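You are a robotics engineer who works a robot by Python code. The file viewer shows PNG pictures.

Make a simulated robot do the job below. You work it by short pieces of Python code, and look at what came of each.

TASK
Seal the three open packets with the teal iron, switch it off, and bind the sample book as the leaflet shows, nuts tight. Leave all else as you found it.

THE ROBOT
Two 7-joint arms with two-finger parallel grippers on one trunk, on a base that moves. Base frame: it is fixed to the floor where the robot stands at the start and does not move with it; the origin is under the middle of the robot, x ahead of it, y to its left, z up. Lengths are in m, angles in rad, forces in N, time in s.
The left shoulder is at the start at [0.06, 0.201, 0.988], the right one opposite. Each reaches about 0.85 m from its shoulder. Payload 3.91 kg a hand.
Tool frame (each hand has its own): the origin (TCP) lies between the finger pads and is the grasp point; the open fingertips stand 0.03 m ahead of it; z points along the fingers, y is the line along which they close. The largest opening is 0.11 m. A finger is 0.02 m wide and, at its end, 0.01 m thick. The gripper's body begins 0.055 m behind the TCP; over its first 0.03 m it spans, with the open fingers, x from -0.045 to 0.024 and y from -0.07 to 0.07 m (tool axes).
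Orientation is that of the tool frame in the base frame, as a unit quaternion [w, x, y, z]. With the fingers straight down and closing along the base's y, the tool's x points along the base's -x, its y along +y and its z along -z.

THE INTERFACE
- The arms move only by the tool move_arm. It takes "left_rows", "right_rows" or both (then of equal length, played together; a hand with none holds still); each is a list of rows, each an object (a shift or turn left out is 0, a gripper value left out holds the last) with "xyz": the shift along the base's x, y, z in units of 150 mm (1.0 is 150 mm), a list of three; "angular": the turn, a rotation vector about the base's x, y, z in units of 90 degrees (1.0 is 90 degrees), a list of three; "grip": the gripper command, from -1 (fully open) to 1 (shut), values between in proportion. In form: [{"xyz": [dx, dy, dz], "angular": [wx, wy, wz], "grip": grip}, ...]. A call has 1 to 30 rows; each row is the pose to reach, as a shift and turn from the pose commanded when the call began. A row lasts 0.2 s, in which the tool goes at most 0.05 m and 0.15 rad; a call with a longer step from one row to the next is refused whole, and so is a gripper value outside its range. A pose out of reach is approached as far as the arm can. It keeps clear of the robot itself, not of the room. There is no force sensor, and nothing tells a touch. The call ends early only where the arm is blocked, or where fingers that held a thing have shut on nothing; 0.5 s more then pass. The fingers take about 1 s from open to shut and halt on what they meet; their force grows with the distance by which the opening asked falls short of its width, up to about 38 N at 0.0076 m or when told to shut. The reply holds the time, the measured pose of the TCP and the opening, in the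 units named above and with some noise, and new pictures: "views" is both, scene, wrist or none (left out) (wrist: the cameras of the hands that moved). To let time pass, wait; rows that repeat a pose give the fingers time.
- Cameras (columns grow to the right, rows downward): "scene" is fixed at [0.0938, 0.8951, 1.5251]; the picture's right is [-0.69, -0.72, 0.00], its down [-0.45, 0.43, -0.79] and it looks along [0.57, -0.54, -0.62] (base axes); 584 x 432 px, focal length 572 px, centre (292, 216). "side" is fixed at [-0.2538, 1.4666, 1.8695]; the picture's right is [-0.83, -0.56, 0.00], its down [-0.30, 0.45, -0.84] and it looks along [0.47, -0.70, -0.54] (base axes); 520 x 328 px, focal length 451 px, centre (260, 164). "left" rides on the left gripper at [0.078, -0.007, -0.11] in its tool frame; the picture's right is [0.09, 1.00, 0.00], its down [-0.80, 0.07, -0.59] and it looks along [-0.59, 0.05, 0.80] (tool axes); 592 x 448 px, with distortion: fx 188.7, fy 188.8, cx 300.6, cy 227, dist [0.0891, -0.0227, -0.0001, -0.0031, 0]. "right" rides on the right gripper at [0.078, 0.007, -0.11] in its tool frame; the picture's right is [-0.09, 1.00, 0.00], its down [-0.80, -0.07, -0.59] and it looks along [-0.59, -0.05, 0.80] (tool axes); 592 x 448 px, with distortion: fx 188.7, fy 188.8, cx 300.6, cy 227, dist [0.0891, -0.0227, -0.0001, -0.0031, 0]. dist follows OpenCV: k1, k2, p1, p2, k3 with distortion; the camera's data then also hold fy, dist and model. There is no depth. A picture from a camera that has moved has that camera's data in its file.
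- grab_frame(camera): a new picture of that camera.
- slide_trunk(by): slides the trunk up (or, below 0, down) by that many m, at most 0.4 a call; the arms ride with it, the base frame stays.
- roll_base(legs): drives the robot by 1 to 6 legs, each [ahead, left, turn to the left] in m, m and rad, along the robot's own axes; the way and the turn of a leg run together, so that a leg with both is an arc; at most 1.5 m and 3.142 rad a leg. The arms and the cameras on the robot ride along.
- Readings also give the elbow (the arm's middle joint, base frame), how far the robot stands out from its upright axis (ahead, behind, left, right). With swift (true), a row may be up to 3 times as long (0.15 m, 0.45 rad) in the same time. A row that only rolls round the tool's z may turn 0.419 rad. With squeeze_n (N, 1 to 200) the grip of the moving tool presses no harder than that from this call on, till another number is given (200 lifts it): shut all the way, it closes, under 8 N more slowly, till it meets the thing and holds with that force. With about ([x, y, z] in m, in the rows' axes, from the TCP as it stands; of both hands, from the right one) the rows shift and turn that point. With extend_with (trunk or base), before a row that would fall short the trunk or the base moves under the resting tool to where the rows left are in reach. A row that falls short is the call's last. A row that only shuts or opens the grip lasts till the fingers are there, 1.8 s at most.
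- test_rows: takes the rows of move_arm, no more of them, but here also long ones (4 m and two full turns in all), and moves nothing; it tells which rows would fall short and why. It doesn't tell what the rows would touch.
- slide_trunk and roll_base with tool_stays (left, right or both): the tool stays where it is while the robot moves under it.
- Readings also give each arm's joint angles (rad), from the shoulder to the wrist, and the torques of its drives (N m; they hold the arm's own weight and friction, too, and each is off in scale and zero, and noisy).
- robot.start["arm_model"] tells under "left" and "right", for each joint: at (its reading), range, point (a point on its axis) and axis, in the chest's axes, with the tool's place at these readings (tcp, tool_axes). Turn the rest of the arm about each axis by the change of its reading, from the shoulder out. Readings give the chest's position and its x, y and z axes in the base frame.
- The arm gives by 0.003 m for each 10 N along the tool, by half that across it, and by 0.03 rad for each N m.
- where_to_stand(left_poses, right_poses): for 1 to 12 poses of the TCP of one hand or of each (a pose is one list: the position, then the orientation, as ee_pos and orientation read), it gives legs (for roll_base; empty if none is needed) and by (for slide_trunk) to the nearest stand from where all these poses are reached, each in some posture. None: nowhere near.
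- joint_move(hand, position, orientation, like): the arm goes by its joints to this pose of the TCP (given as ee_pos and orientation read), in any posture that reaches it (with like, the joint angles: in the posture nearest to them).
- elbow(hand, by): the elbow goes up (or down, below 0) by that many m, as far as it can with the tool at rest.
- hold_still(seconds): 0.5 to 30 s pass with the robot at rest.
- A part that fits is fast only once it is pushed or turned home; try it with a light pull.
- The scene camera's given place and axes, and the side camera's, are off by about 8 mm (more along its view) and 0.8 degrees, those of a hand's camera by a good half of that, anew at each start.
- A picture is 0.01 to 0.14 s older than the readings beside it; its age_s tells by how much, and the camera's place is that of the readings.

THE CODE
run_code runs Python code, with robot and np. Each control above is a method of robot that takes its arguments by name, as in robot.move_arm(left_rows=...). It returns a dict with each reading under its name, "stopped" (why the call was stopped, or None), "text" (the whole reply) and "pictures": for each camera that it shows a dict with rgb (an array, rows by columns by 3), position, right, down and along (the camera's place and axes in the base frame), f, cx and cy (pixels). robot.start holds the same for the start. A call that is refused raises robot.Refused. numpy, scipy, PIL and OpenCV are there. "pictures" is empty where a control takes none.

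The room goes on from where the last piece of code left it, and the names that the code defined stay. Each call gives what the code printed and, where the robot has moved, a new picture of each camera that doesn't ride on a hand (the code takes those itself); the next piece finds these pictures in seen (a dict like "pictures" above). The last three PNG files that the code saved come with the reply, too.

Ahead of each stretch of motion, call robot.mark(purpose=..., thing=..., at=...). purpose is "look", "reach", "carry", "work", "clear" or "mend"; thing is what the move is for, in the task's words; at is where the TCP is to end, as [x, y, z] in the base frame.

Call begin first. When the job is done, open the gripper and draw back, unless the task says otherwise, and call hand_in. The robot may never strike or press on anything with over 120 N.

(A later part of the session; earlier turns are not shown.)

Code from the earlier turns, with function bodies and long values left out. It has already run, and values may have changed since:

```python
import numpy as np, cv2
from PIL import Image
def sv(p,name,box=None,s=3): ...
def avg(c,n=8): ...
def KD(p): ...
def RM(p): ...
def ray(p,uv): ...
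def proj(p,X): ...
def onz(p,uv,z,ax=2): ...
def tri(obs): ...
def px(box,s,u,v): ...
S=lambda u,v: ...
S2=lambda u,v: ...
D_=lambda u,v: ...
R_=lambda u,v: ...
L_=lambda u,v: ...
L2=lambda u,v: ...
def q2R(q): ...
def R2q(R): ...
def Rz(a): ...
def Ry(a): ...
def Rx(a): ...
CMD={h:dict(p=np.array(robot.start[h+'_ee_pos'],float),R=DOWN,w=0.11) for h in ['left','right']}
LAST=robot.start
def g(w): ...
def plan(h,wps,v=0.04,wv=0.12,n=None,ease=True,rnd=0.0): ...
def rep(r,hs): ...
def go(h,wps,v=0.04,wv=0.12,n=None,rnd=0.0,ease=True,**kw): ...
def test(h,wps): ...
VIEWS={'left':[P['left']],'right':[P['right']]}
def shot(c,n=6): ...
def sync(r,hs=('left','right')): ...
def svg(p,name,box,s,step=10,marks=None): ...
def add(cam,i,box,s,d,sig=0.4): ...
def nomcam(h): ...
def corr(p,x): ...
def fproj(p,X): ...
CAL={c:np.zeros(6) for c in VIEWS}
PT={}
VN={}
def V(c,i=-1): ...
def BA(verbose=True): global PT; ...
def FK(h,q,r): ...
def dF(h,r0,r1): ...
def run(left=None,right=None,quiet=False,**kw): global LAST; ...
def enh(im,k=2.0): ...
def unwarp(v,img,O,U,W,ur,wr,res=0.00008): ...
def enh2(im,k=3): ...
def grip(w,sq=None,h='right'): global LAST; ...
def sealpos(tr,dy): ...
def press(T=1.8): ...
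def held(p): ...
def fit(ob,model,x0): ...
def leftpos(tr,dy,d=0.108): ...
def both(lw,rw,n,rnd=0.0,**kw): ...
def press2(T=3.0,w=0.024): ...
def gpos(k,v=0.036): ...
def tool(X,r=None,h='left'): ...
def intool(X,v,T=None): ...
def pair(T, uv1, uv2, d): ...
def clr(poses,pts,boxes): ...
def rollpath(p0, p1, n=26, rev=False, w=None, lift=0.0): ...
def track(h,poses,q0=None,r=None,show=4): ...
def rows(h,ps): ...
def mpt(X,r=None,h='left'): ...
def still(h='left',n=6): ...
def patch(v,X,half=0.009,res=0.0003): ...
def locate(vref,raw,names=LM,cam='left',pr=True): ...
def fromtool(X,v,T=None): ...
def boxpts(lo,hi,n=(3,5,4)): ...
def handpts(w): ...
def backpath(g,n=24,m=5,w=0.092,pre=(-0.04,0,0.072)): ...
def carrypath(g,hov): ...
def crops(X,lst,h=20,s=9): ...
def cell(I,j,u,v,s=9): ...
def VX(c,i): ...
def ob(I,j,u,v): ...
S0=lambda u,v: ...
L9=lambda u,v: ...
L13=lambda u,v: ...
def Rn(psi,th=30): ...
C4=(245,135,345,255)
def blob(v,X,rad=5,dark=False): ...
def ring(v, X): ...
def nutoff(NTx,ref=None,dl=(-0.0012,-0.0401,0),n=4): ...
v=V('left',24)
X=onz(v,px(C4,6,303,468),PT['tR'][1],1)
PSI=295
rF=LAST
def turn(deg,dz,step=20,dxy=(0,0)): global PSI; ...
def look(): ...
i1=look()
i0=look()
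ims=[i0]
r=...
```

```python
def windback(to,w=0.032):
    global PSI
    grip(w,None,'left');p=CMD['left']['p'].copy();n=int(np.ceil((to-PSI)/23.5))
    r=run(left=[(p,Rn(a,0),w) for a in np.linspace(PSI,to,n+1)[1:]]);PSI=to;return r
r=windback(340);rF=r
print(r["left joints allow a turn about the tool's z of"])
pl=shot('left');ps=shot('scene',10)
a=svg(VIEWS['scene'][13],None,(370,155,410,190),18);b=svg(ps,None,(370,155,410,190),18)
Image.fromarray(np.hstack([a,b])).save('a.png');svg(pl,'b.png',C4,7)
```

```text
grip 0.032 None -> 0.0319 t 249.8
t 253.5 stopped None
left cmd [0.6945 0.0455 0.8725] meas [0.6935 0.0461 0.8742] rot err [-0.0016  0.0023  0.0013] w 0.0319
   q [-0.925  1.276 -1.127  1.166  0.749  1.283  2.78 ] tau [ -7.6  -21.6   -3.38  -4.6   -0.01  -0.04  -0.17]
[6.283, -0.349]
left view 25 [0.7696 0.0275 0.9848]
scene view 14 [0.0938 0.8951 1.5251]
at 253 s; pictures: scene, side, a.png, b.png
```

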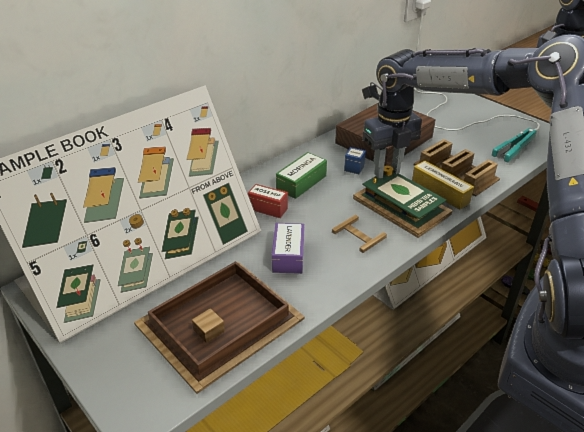

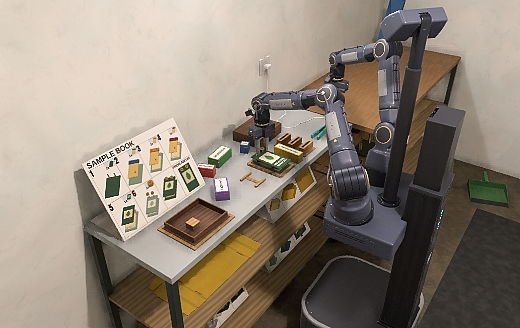

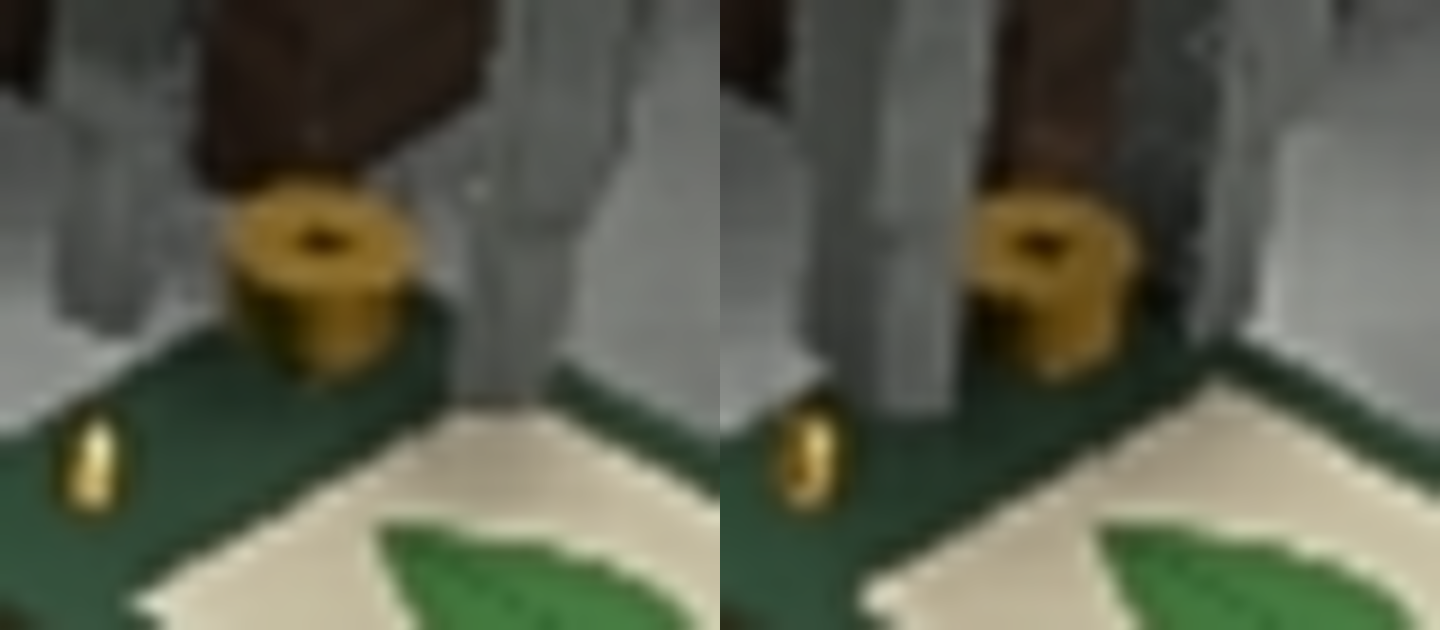

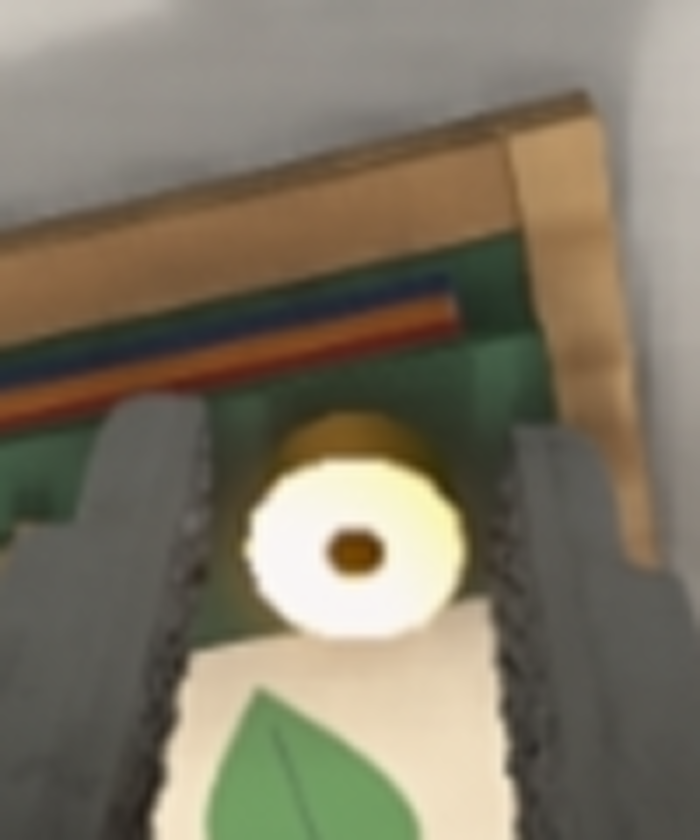

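```python
r=grip(0.0,20,'left');print(r['left_joint torques']);ims=[]
for k in range(3):
    r=turn(120,0.0 if k==0 else -0.0004);ims.append(look())
    if r['stopped'] or r['left_joint torques'][6]<-0.25: break
Image.fromarray(np.hstack(ims)).save('a.png');print(r["left joints allow a turn about the tool's z of"])
```

```text
grip 0.0 20 -> 0.0219 t 254.4
[-6.49, -20.19, -3.2, -4.94, 0.0, -0.07, -0.09]
t 256.2 stopped None
left cmd [0.6945 0.0455 0.8725] meas [0.6926 0.047  0.8738] rot err [ 0.0039 -0.005  -0.0002] w 0.0218
   q [-0.789  1.103 -0.726  1.171  0.333  1.154  0.899] tau [ -7.11 -20.8   -1.5   -6.86  -0.04   0.01  -0.16]
  PSI 220 dF [ 4.9087 -3.6691 -2.6797]
t 258.0 stopped None
left cmd [0.6945 0.0455 0.8721] meas [0.6915 0.0454 0.8731] rot err [ 0.      0.     -0.0004] w 0.0218
   q [-0.562  1.    -0.251  1.168 -0.12   1.131 -0.934] tau [ -7.14 -20.79   0.06  -6.05  -0.09  -0.48  -0.1 ]
  PSI 100 dF [ 3.59   -4.642  -2.2337]
t 259.8 stopped None
left cmd [0.6945 0.0455 0.8717] meas [0.6914 0.0456 0.8728] rot err [ 0.0066  0.0029 -0.0069] w 0.0218
   q [-0.325  1.     0.199  1.162 -0.524  1.208 -2.808] tau [ -6.12 -21.72   1.53  -5.41  -0.4   -0.47  -0.17]
  PSI -20 dF [ 1.5813 -3.2942  0.6121]
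[0.349, -6.283]
at 260 s; pictures: scene, side, a.png
```

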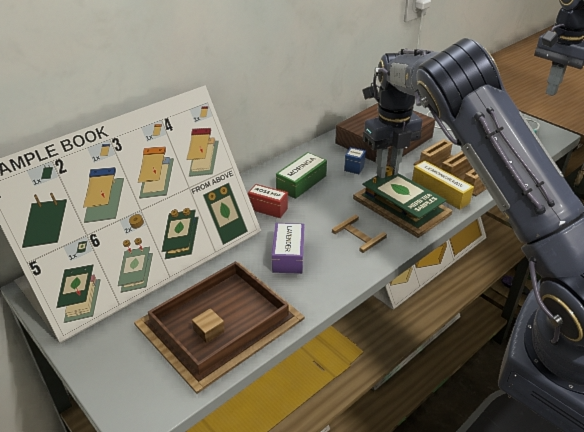

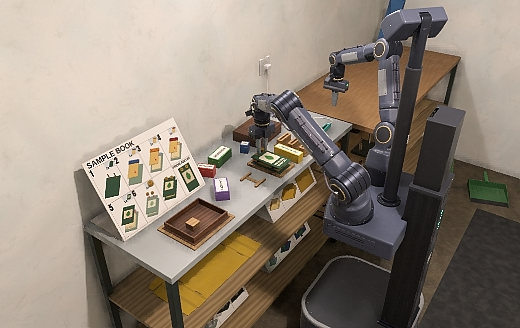

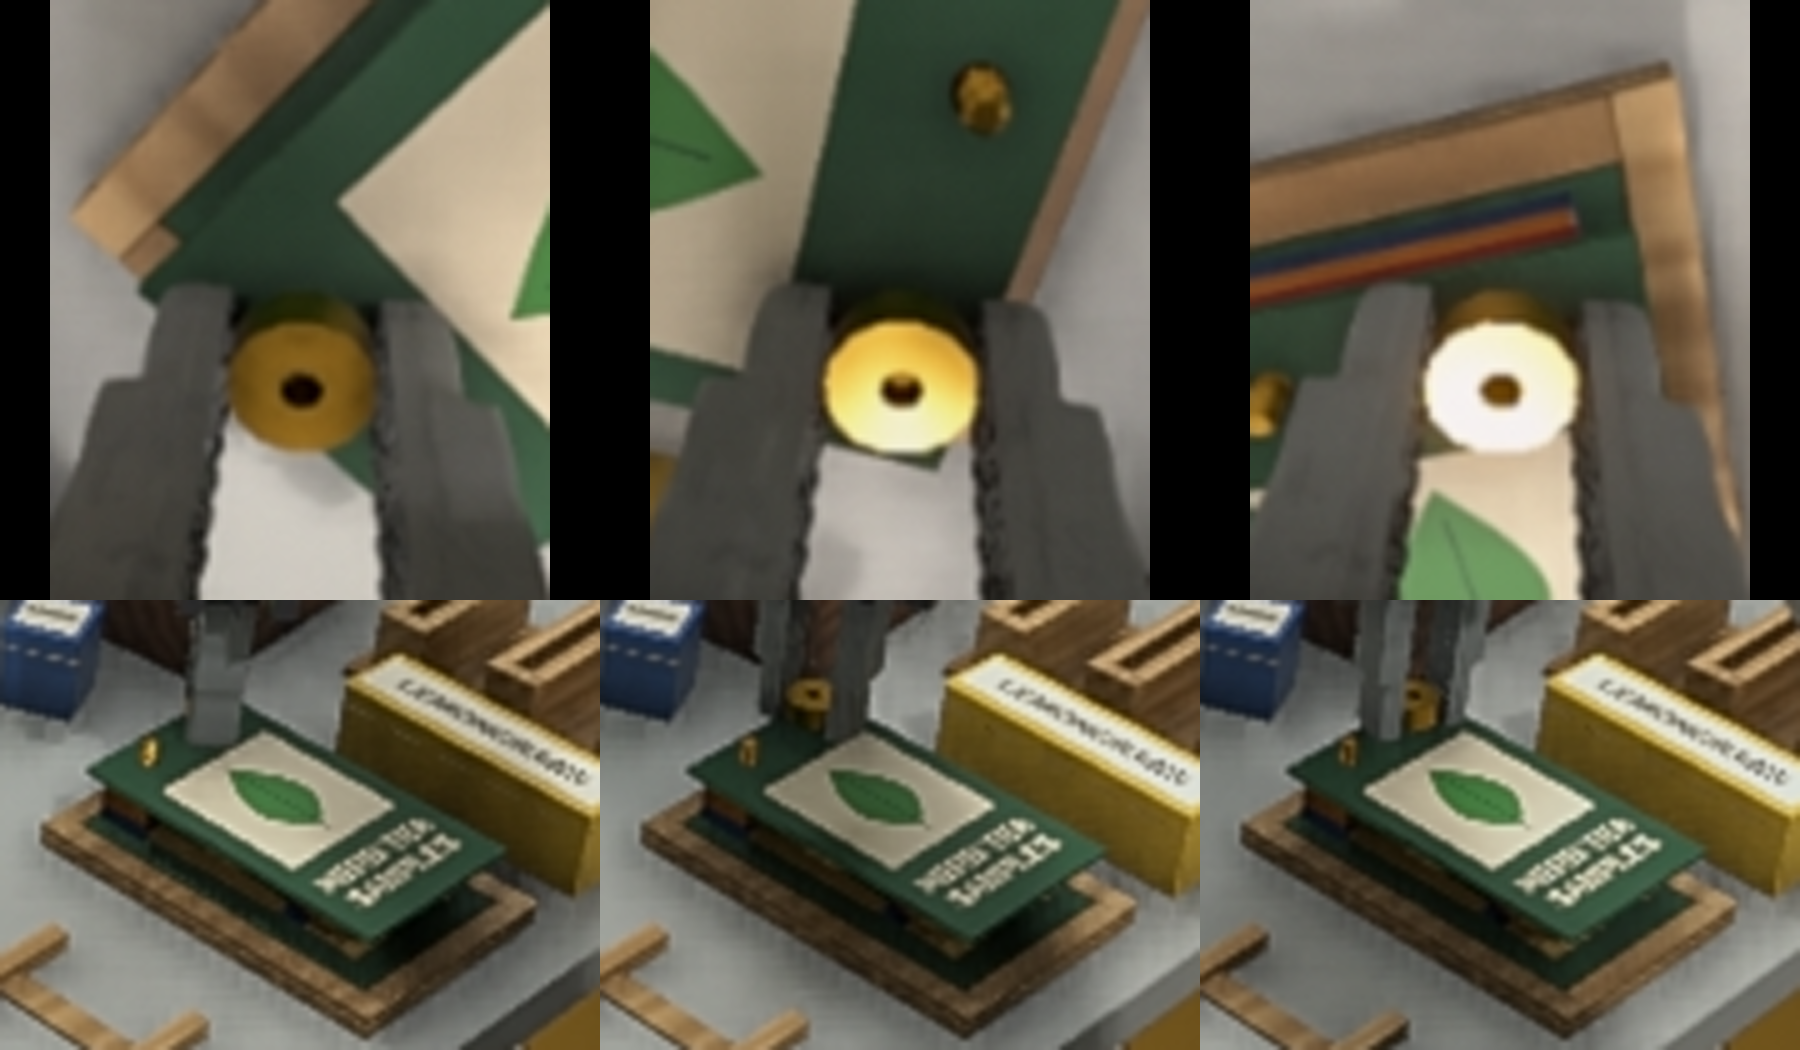

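```python
pl=shot('left')
LM2=['lFL','lFR','lNL','lNR','bFL',(0.7155,0.0105,0.8125)]
va=locate(V('left',25),pl,LM2)
print('cam shift',va['position']-V('left',25)['position'])
r=windback(340);rF=r
ps=shot('scene',10);pl=shot('left')
Image.fromarray(np.hstack([svg(VIEWS['scene'][i],None,(370,155,410,190),13) for i in (13,14,15)])).save('a.png');svg(pl,'b.png',(215,135,345,255),7)
```

```text
left view 26 [0.7678 0.0251 0.9826]
  located on 6 marks, rms px 0.25 [ 0.0016 -0.0005  0.0034 -0.0016 -0.0001 -0.0018]
cam shift [-0.0002 -0.0012 -0.0008]
  grip 0.032 None -> 0.0319 t 260.7
t 264.4 stopped None
left cmd [0.6945 0.0455 0.8717] meas [0.6942 0.0472 0.8725] rot err [-0.0013  0.0043  0.0033] w 0.0319
   q [-0.922  1.276 -1.119  1.164  0.742  1.278  2.784] tau [ -6.98 -21.75  -3.45  -4.68  -0.13   0.17  -0.06]
scene view 15 [0.0938 0.8951 1.5251]
left view 27 [0.7694 0.0267 0.9829]
at 264 s; pictures: scene, side, a.png, b.png
```

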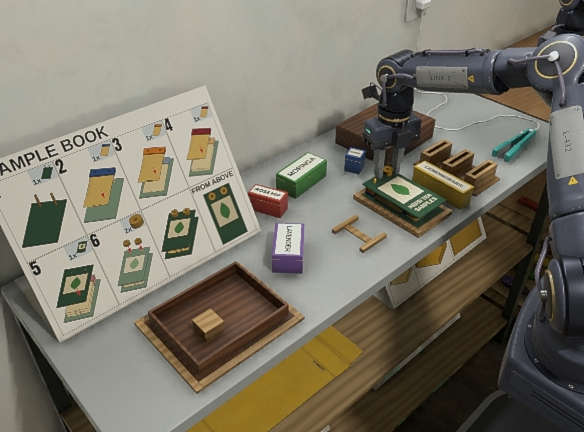

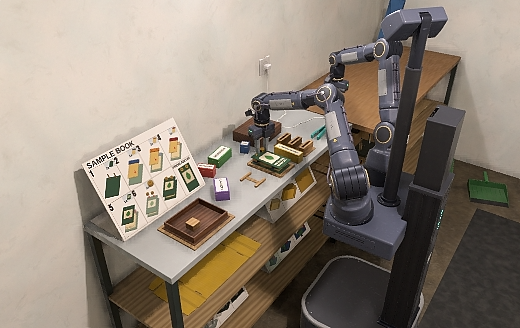

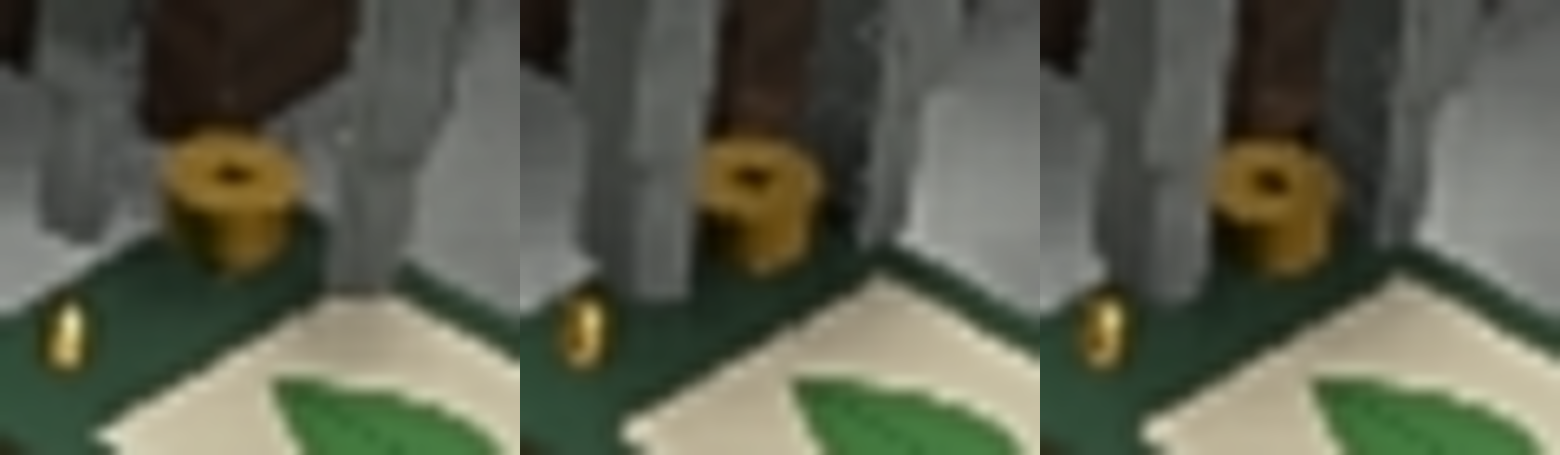

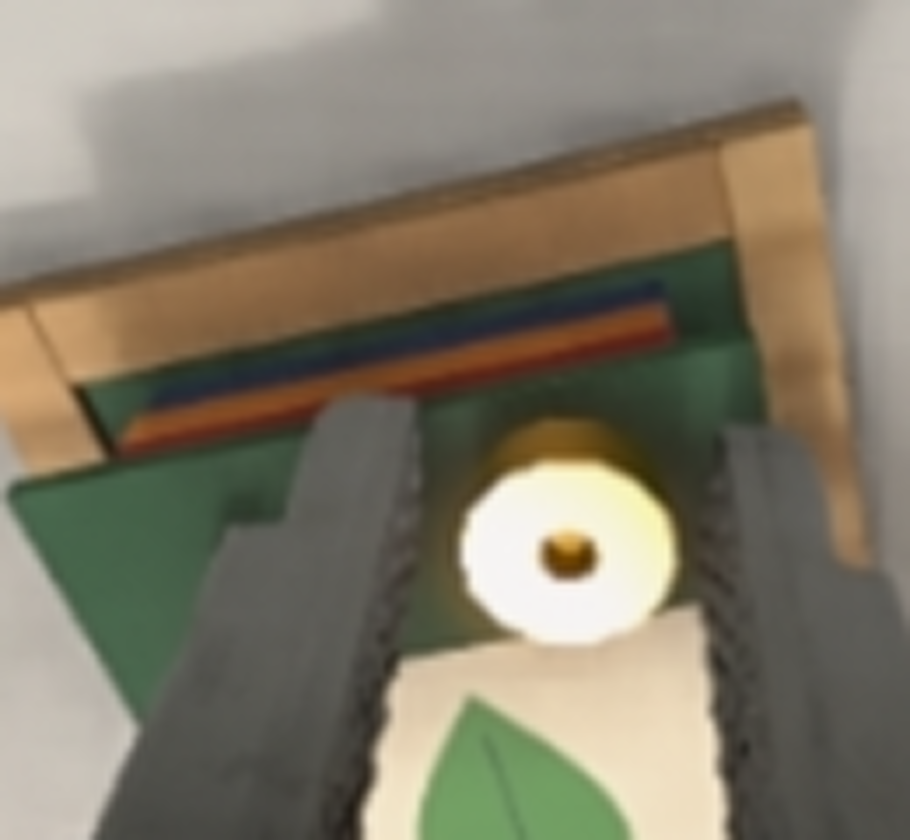

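```python
def shift(a,b,box):
    A_=cv2.cvtColor(np.asarray(a['rgb'])[box[1]:box[3],box[0]:box[2]],cv2.COLOR_RGB2GRAY).astype(np.float32)
    B_=cv2.cvtColor(np.asarray(b['rgb']),cv2.COLOR_RGB2GRAY).astype(np.float32)
    W=np.array([[1,0,box[0]],[0,1,box[1]]],np.float32)
    try: cc,W=cv2.findTransformECC(A_,B_,W,cv2.MOTION_TRANSLATION,(3,100,1e-6),None,1)
    except cv2.error: return np.array([9,9.]),0
    return W[:,2]-box[:2],round(cc,3)
SV=VIEWS['scene']
for i in (7,10,12,13,14,15): print(i,'frame',shift(SV[0],SV[i],(350,192,362,204)),shift(SV[0],SV[i],(410,231,426,240)),'cover',shift(SV[10],SV[i],(404,190,436,212)),'lavender',shift(SV[0],SV[i],(270,220,306,275)))
```

```text
7 frame (array([-0.067 ,  1.7638]), 0.504) (array([-0.1269, -0.0485]), 0.977) cover (array([-2.2951,  2.5875]), 0.628) lavender (array([0.0111, 0.0332]), 0.989)
10 frame (array([ 0.0419, -0.1913]), 0.929) (array([-0.1947, -0.2134]), 0.914) cover (array([0., 0.]), 1.0) lavender (array([ 0.0187, -0.0129]), 0.999)
12 frame (array([-0.01  , -0.1623]), 0.942) (array([-0.0363, -0.1638]), 0.975) cover (array([-0.165 ,  0.1609]), 0.906) lavender (array([ 0.0041, -0.002 ]), 1.0)
13 frame (array([ 0.0453, -0.117 ]), 0.901) (array([-0.1836, -0.1899]), 0.954) cover (array([0.1155, 0.1714]), 0.954) lavender (array([ 0.0075, -0.0101]), 1.0)
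14 frame (array([-0.0689, -0.1445]), 0.95) (array([-0.1743, -0.2002]), 0.95) cover (array([ 0.038 , -0.0134]), 0.973) lavender (array([ 0.0048, -0.0085]), 1.0)
15 frame (array([-0.0436, -0.1172]), 0.951) (array([-0.1801, -0.2133]), 0.95) cover (array([ 0.0221, -0.0161]), 0.971) lavender (array([ 0.0098, -0.0079]), 1.0)
at 264 s; pictures: none, as the robot has not moved
```

```python
def roll(deg,step=20):
    global PSI
    n=int(np.ceil(abs(deg)/step));p=CMD['left']['p'].copy();w=CMD['left']['w']
    r=run(left=[(p,Rn(PSI-a,0),w) for a in np.linspace(0,deg,n+1)[1:]],quiet=True);PSI-=deg
    e=(q2R(r['left_orientation'])*CMD['left']['R'].inv()).as_rotvec()
    print('PSI',PSI,'pos',r['left_ee_pos'],'w',r['left_gripper_width'],'yaw err',round(e[2],4),'tau',r['left_joint torques'][3:],r['stopped']);return r
def moved():
    s=avg('scene',2);a,c1=shift(SV[15],s,(410,231,426,240));b,c2=shift(SV[15],s,(410,192,436,212))
    return max(np.abs(a).max(),np.abs(b).max())
r=grip(0.0,20,'left');print(r['left_joint torques']);ims=[]
for k in range(6):
    r=roll(60);m=moved();print('   book moved px',round(float(m),2))
    if r['stopped'] or r['left_joint torques'][6]<-0.25 or m>1.2: break
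Image.fromarray(look()).save('a.png');print(r["left joints allow a turn about the tool's z of"])
```

```text
grip 0.0 20 -> 0.0219 t 265.4
[-6.51, -19.66, -3.37, -4.78, -0.06, -0.04, -0.06]
PSI 280 pos [0.6929, 0.0466, 0.8723] w 0.0216 yaw err -0.0032 tau [-4.84, -0.12, -0.14, -0.12] None
   book moved px 0.2
PSI 220 pos [0.6925, 0.0468, 0.8722] w 0.0216 yaw err -0.0066 tau [-6.61, -0.19, -0.47, -0.12] None
   book moved px 0.49
PSI 160 pos [0.6919, 0.0473, 0.872] w 0.0216 yaw err -0.0026 tau [-6.44, -0.13, -0.42, -0.17] None
   book moved px 0.42
PSI 100 pos [0.6928, 0.047, 0.8719] w 0.0216 yaw err 0.0024 tau [-6.45, -0.1, -0.35, -0.17] None
   book moved px 0.25
PSI 40 pos [0.6937, 0.0467, 0.8725] w 0.0215 yaw err -0.004 tau [-6.68, -0.06, -0.14, -0.14] None
   book moved px 0.21
PSI -20 pos [0.692, 0.0461, 0.8722] w 0.0215 yaw err -0.0006 tau [-6.04, -0.02, 0.16, -0.1] None
   book moved px 0.27
[0.349, -6.283]
at 272 s; pictures: scene, side, a.png
```

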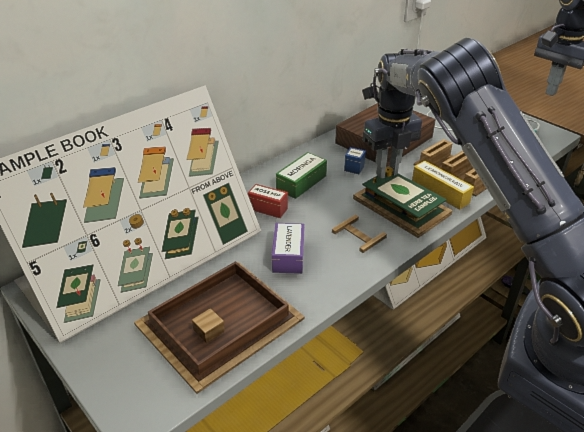

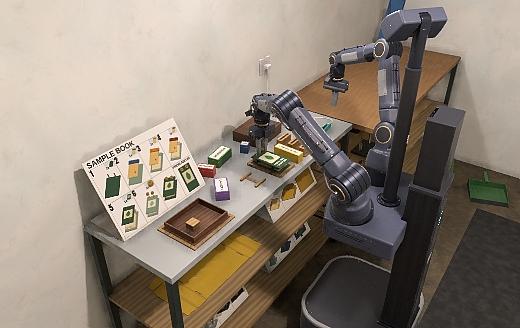

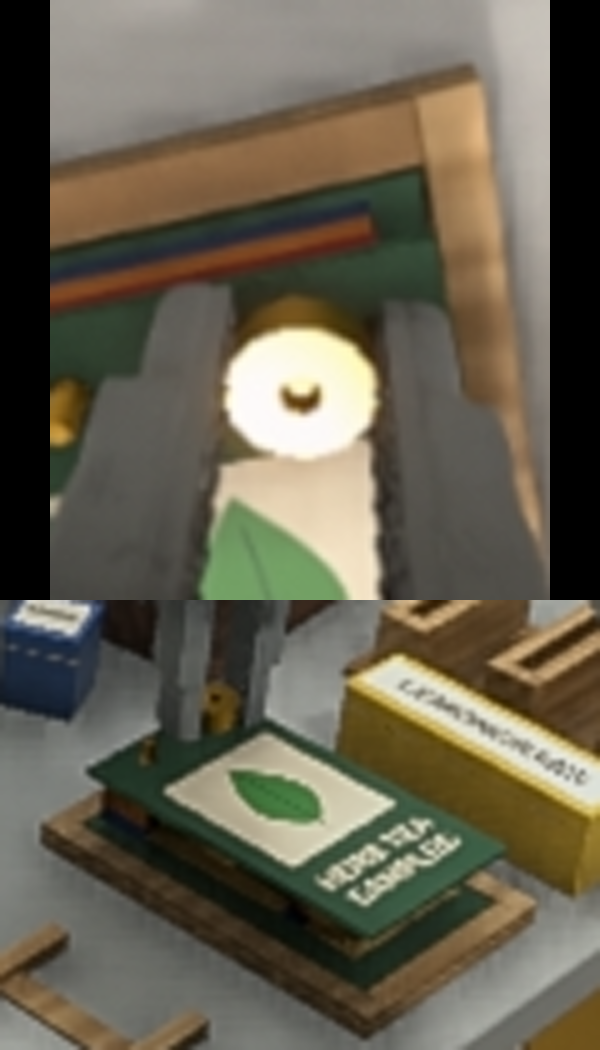

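```python
pl=shot('left',8);ps=shot('scene',10)
LV=VIEWS['left']
Image.fromarray(np.hstack([svg(LV[i],None,(275,190,315,230),10) for i in (24,25,27,28)])).save('a.png')
Image.fromarray(np.hstack([svg(VIEWS['scene'][i],None,(350,160,455,240),7) for i in (15,16)])).save('b.png')
Image.fromarray(np.hstack([svg(LV[i],None,(205,135,345,255),5) for i in (27,28)])).save('c.png')
for i in (26,27,28):
    va=locate(V('left',25),LV[i],LM2);print(i,'cam shift',va['position']-V('left',25)['position'])
```

```text
left view 28 [0.7683 0.0264 0.9814]
scene view 16 [0.0938 0.8951 1.5251]
  located on 6 marks, rms px 0.25 [ 0.0016 -0.0005  0.0034 -0.0016 -0.0001 -0.0018]
26 cam shift [-0.0002 -0.0012 -0.0008]
  located on 6 marks, rms px 0.14 [ 0.0085 -0.0001 -0.0017 -0.0012 -0.001  -0.0018]
27 cam shift [ 0.0019 -0.0001 -0.0011]
  located on 6 marks, rms px 0.27 [ 0.0073 -0.0012  0.0003 -0.0011 -0.0008 -0.0024]
28 cam shift [ 0.001  -0.0005 -0.0019]
at 272 s; pictures: a.png, b.png, c.png
```

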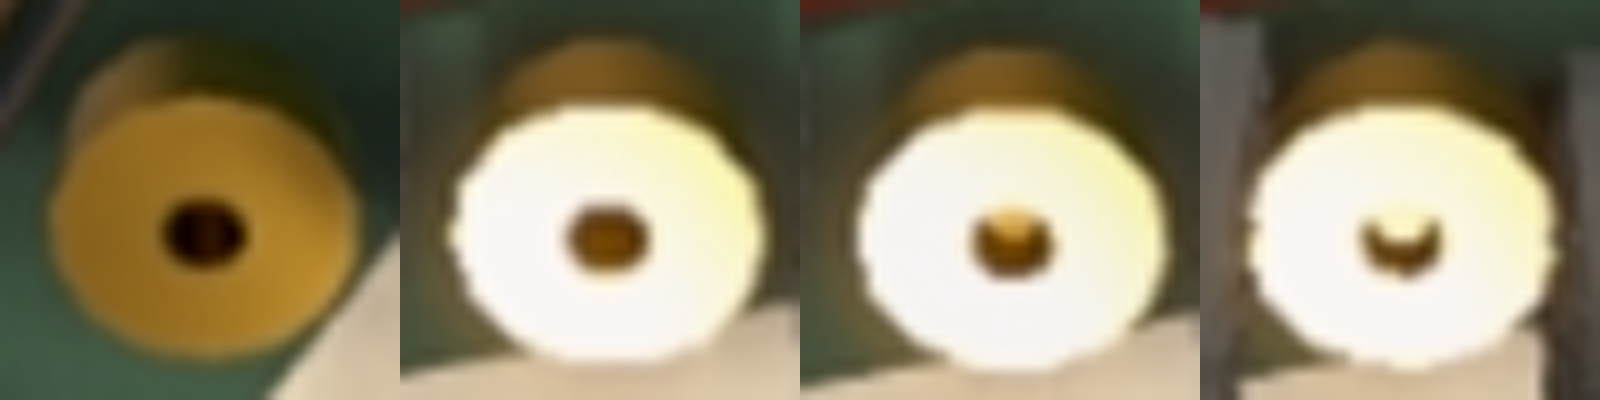

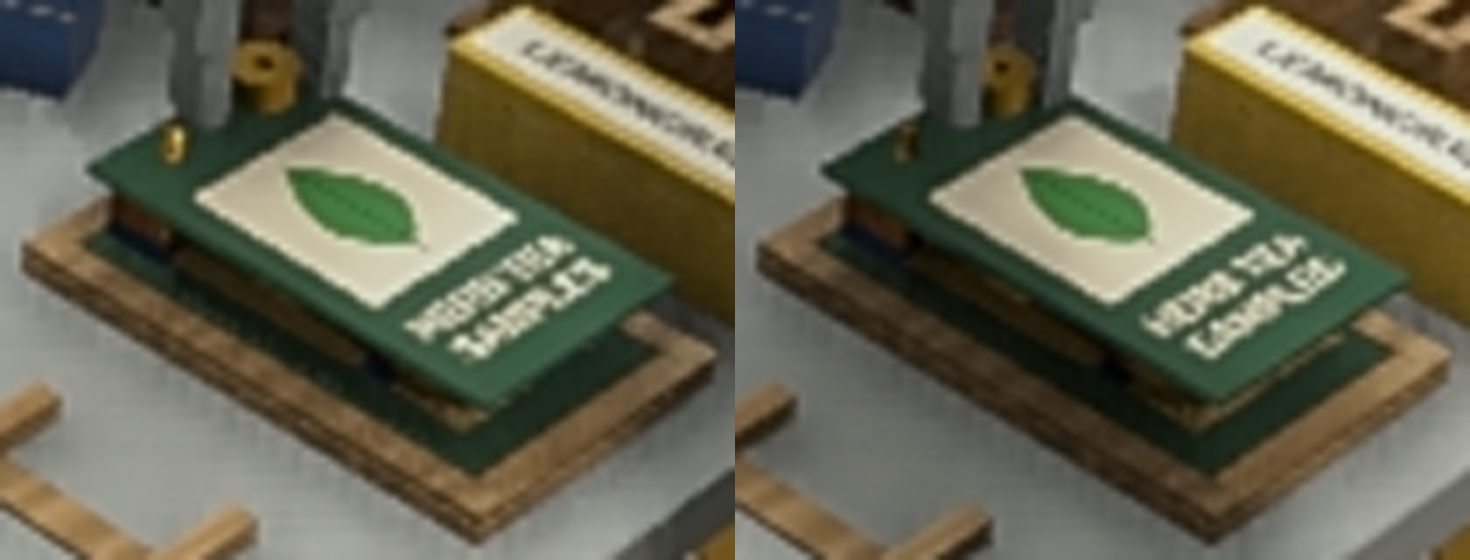

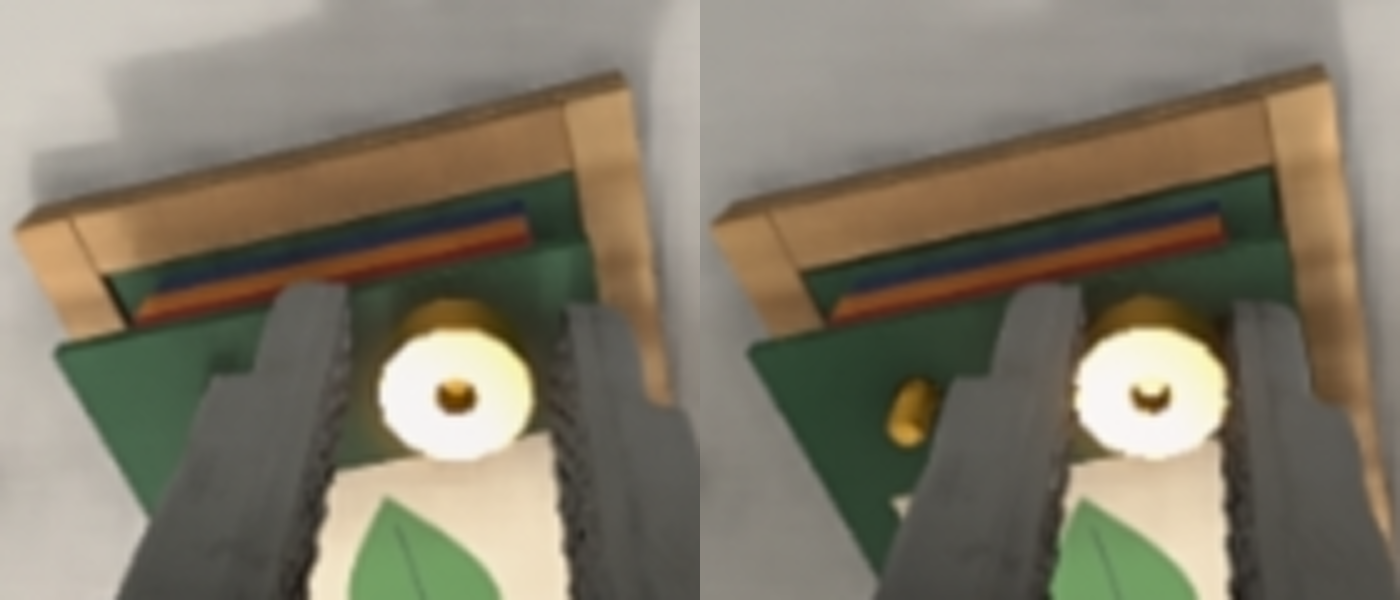

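```python
def windback(to,w=0.032,dz=0.0,dxy=(0,0)):
    global PSI
    grip(w,None,'left');p=CMD['left']['p']+[dxy[0],dxy[1],dz];path=[]
    if dz or any(dxy): PSI+=8;path=[(p,Rn(PSI,0),w)]
    n=int(np.ceil((to-PSI)/23.5))
    r=run(left=path+[(p,Rn(a,0),w) for a in np.linspace(PSI,to,n+1)[1:]]);PSI=to;return r
r=windback(340,dz=0.0008);rF=r
r=grip(0.0,20,'left');print(r['left_joint torques']);ims=[look()]
for k in range(6):
    r=turn(60,-0.0005) if k==0 else roll(60)
    m=moved();print('   book moved px',round(float(m),2))
    if r['stopped'] or r['left_joint torques'][6]<-0.25 or m>1.2: break
ims.append(look())
Image.fromarray(np.hstack(ims)).save('a.png');print(r["left joints allow a turn about the tool's z of"])
```

```text
grip 0.032 None -> 0.0314 t 272.8
t 276.5 stopped None
left cmd [0.6945 0.0455 0.8725] meas [0.693  0.0468 0.874 ] rot err [ 0.0053  0.0072 -0.0006] w 0.0314
   q [-0.92   1.274 -1.115  1.157  0.733  1.286  2.789] tau [ -6.96 -21.14  -3.7   -4.69  -0.15   0.13  -0.12]
  grip 0.0 20 -> 0.0216 t 277.4
[-6.78, -21.28, -3.6, -5.18, -0.1, 0.06, -0.07]
t 278.6 stopped None
left cmd [0.6945 0.0455 0.872 ] meas [0.693  0.0467 0.8736] rot err [0.0054 0.0033 0.0024] w 0.0215
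   q [-0.864  1.185 -0.925  1.164  0.538  1.208  1.841] tau [ -5.95 -21.8   -3.6   -5.44  -0.42  -0.05  -0.28]
  PSI 280 dF [2.169  0.3827 0.2775]
   book moved px 0.58
[5.585, -1.396]
at 279 s; pictures: scene, side, a.png
```

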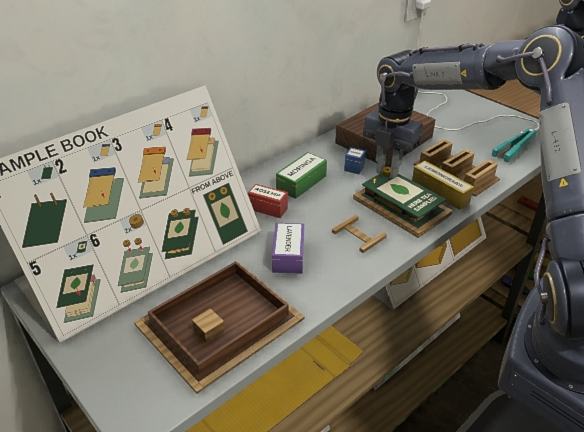

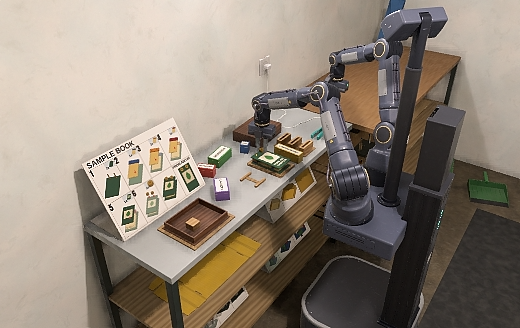

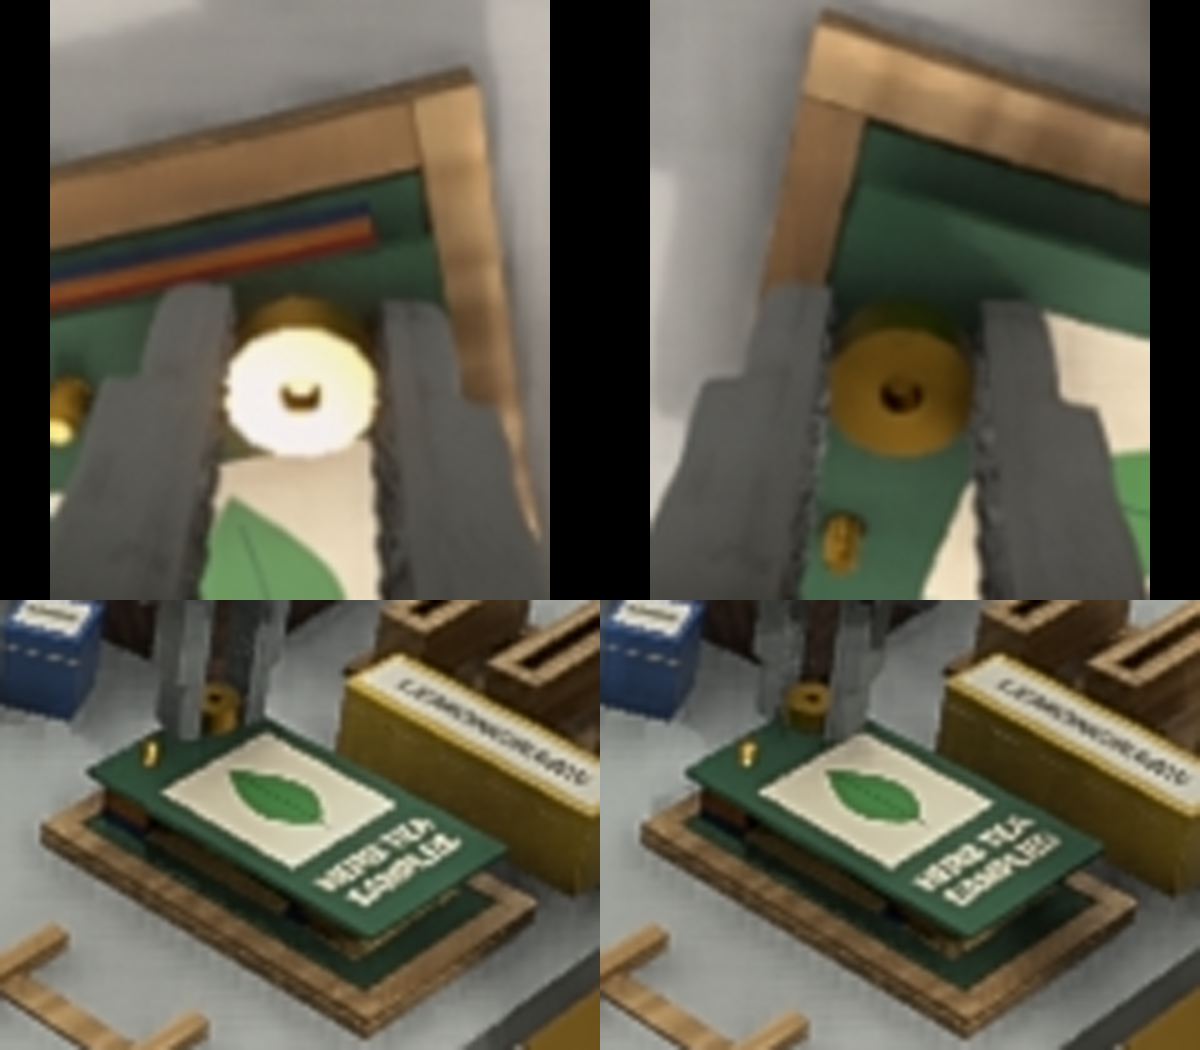

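```python
ims=[];fine=[svg(avg('left',4),None,(275,190,315,230),10)]
for k in range(3):
    r=roll(15);m=moved();print('   book moved px',round(float(m),2));ims.append(look());fine.append(svg(avg('left',4),None,(275,190,315,230),10))
    if r['stopped'] or r['left_joint torques'][6]<-0.6 or m>1.5: break
Image.fromarray(np.hstack(ims)).save('a.png');Image.fromarray(np.hstack(fine)).save('b.png')
```

```text
PSI 265 pos [0.6925, 0.0454, 0.8723] w 0.022 yaw err 0.0038 tau [-6.59, -0.22, -0.43, -0.28] None
   book moved px 0.58
PSI 250 pos [0.6922, 0.0458, 0.8724] w 0.0218 yaw err -0.0019 tau [-6.12, -0.08, -0.43, -0.21] None
   book moved px 0.62
PSI 235 pos [0.6921, 0.0457, 0.8724] w 0.0206 yaw err 0.0005 tau [-6.98, -0.37, -0.68, -0.38] None
   book moved px 0.52
at 281 s; pictures: scene, side, a.png, b.png
```

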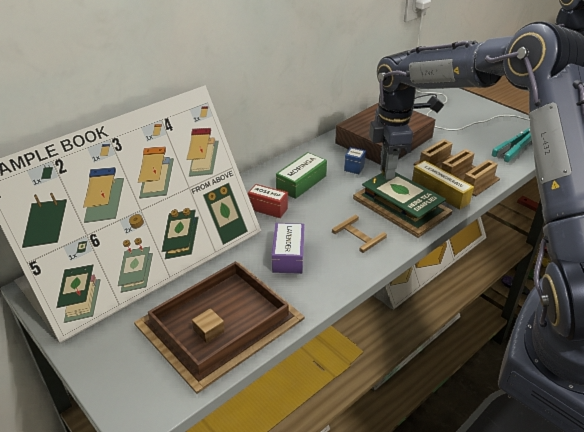

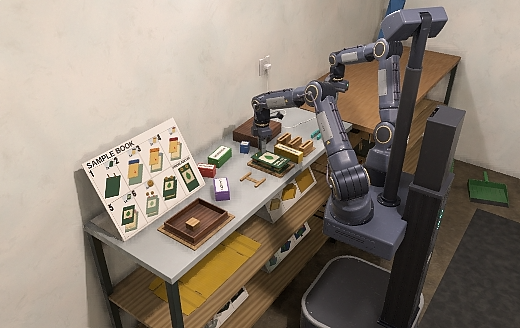

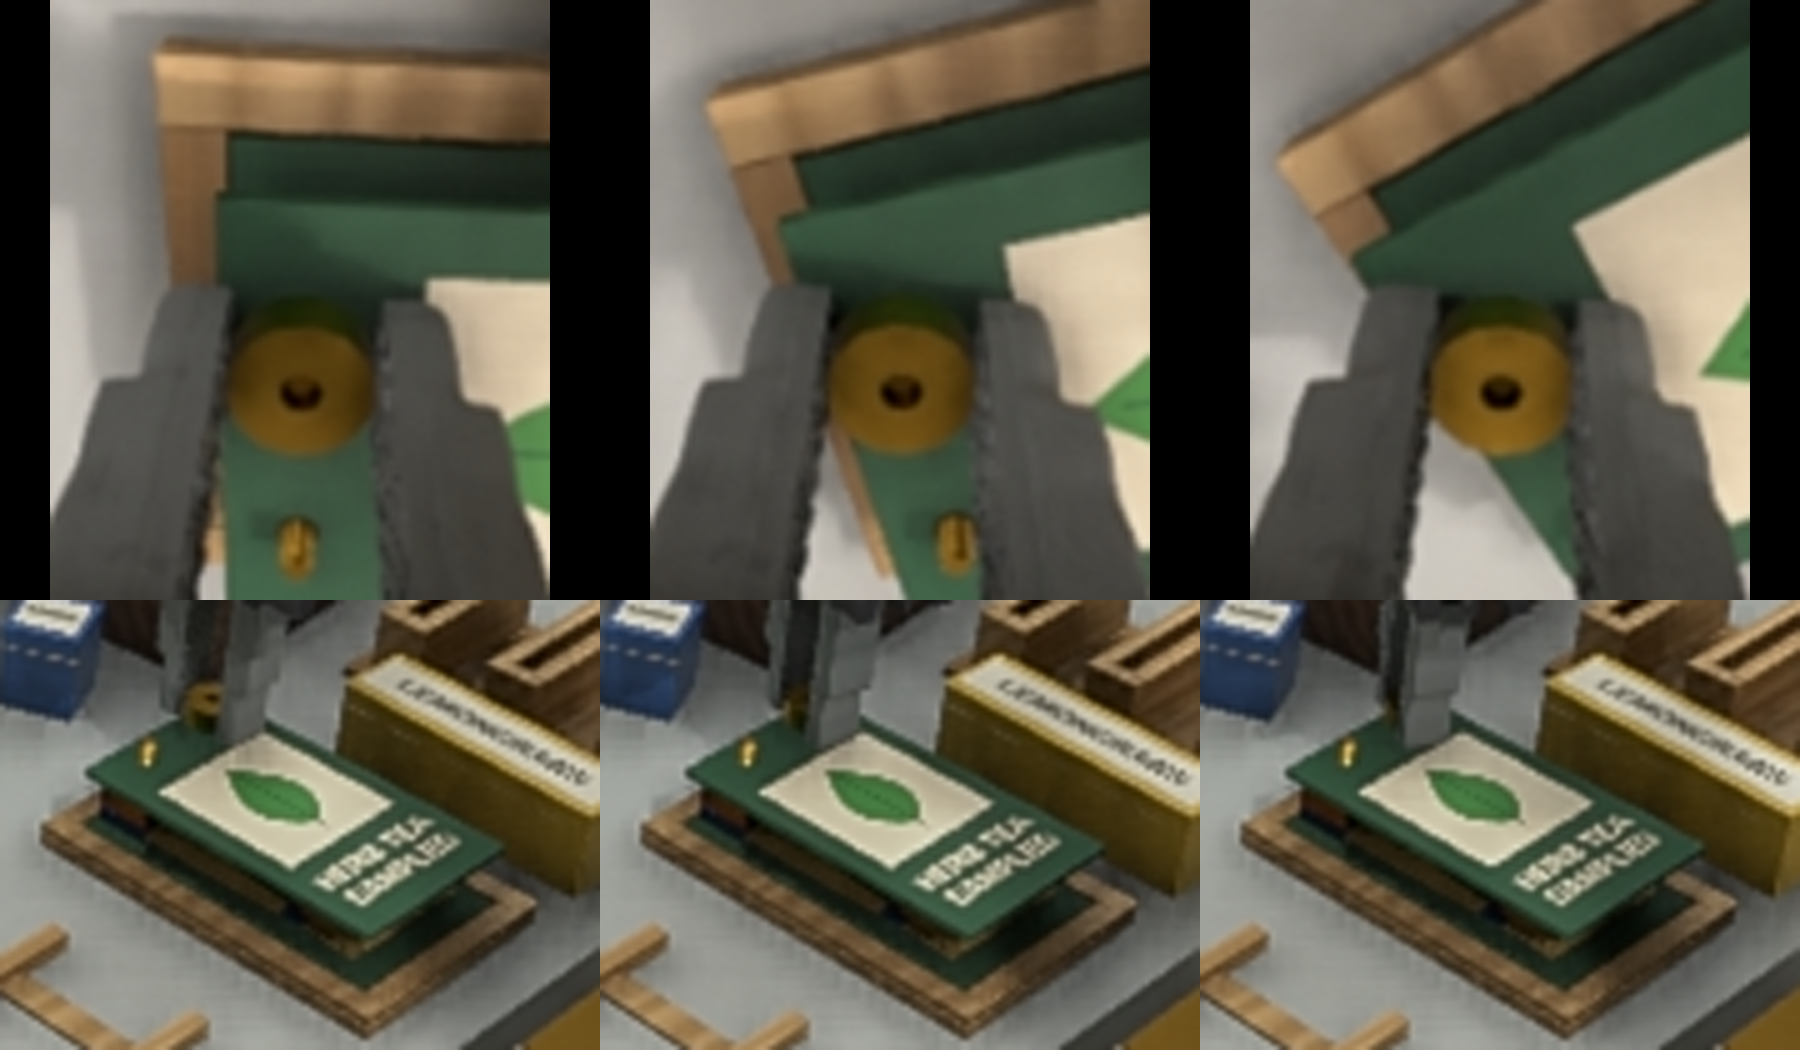

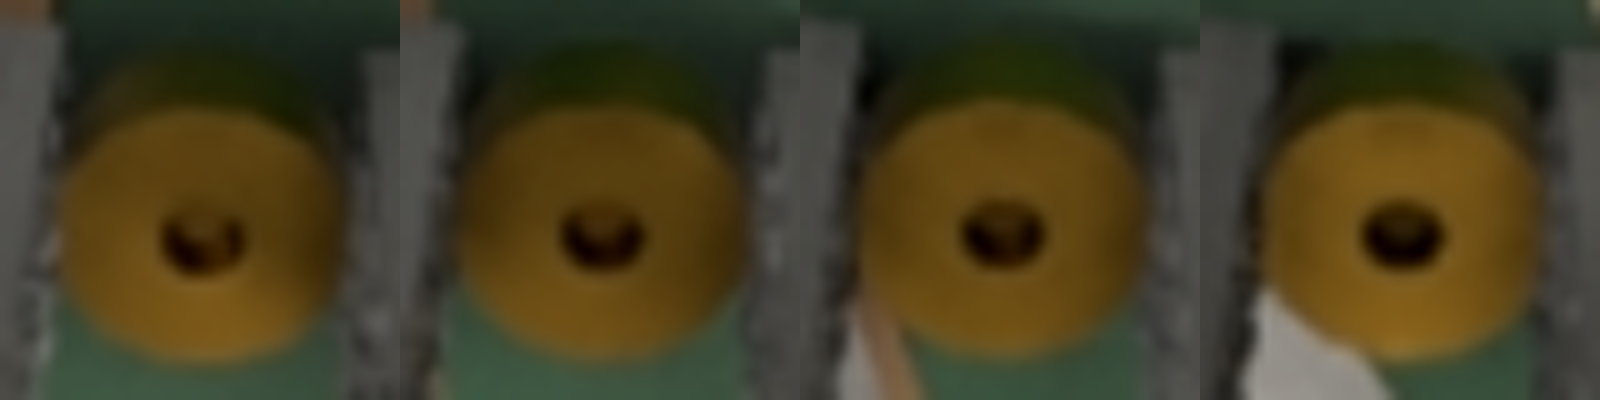

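```python
r=grip(0.0,200,'left');print(r['left_joint torques'])
ims=[];fine=[svg(avg('left',4),None,(275,190,315,230),10)]
for k in range(3):
    r=roll(20);m=moved();print('   book moved px',round(float(m),2));ims.append(look());fine.append(svg(avg('left',4),None,(275,190,315,230),10))
    if r['stopped'] or r['left_joint torques'][6]<-0.9 or m>1.5: break
Image.fromarray(np.hstack(ims)).save('a.png');Image.fromarray(np.hstack(fine)).save('b.png')
```

```text
grip 0.0 200 -> 0.0204 t 281.0
[-5.7, -22.24, -2.75, -6.44, -0.28, -0.92, -0.34]
PSI 215 pos [0.6927, 0.0463, 0.8728] w 0.0203 yaw err 0.0067 tau [-6.72, -0.38, -0.8, -0.69] None
   book moved px 0.47
PSI 195 pos [0.6928, 0.0454, 0.8736] w 0.021 yaw err 0.009 tau [-7.47, -0.3, -0.61, -0.69] None
   book moved px 0.45
PSI 175 pos [0.6936, 0.0461, 0.8745] w 0.0216 yaw err 0.0012 tau [-5.59, -0.27, 0.32, -0.35] None
   book moved px 0.46
at 283 s; pictures: scene, side, a.png, b.png
```

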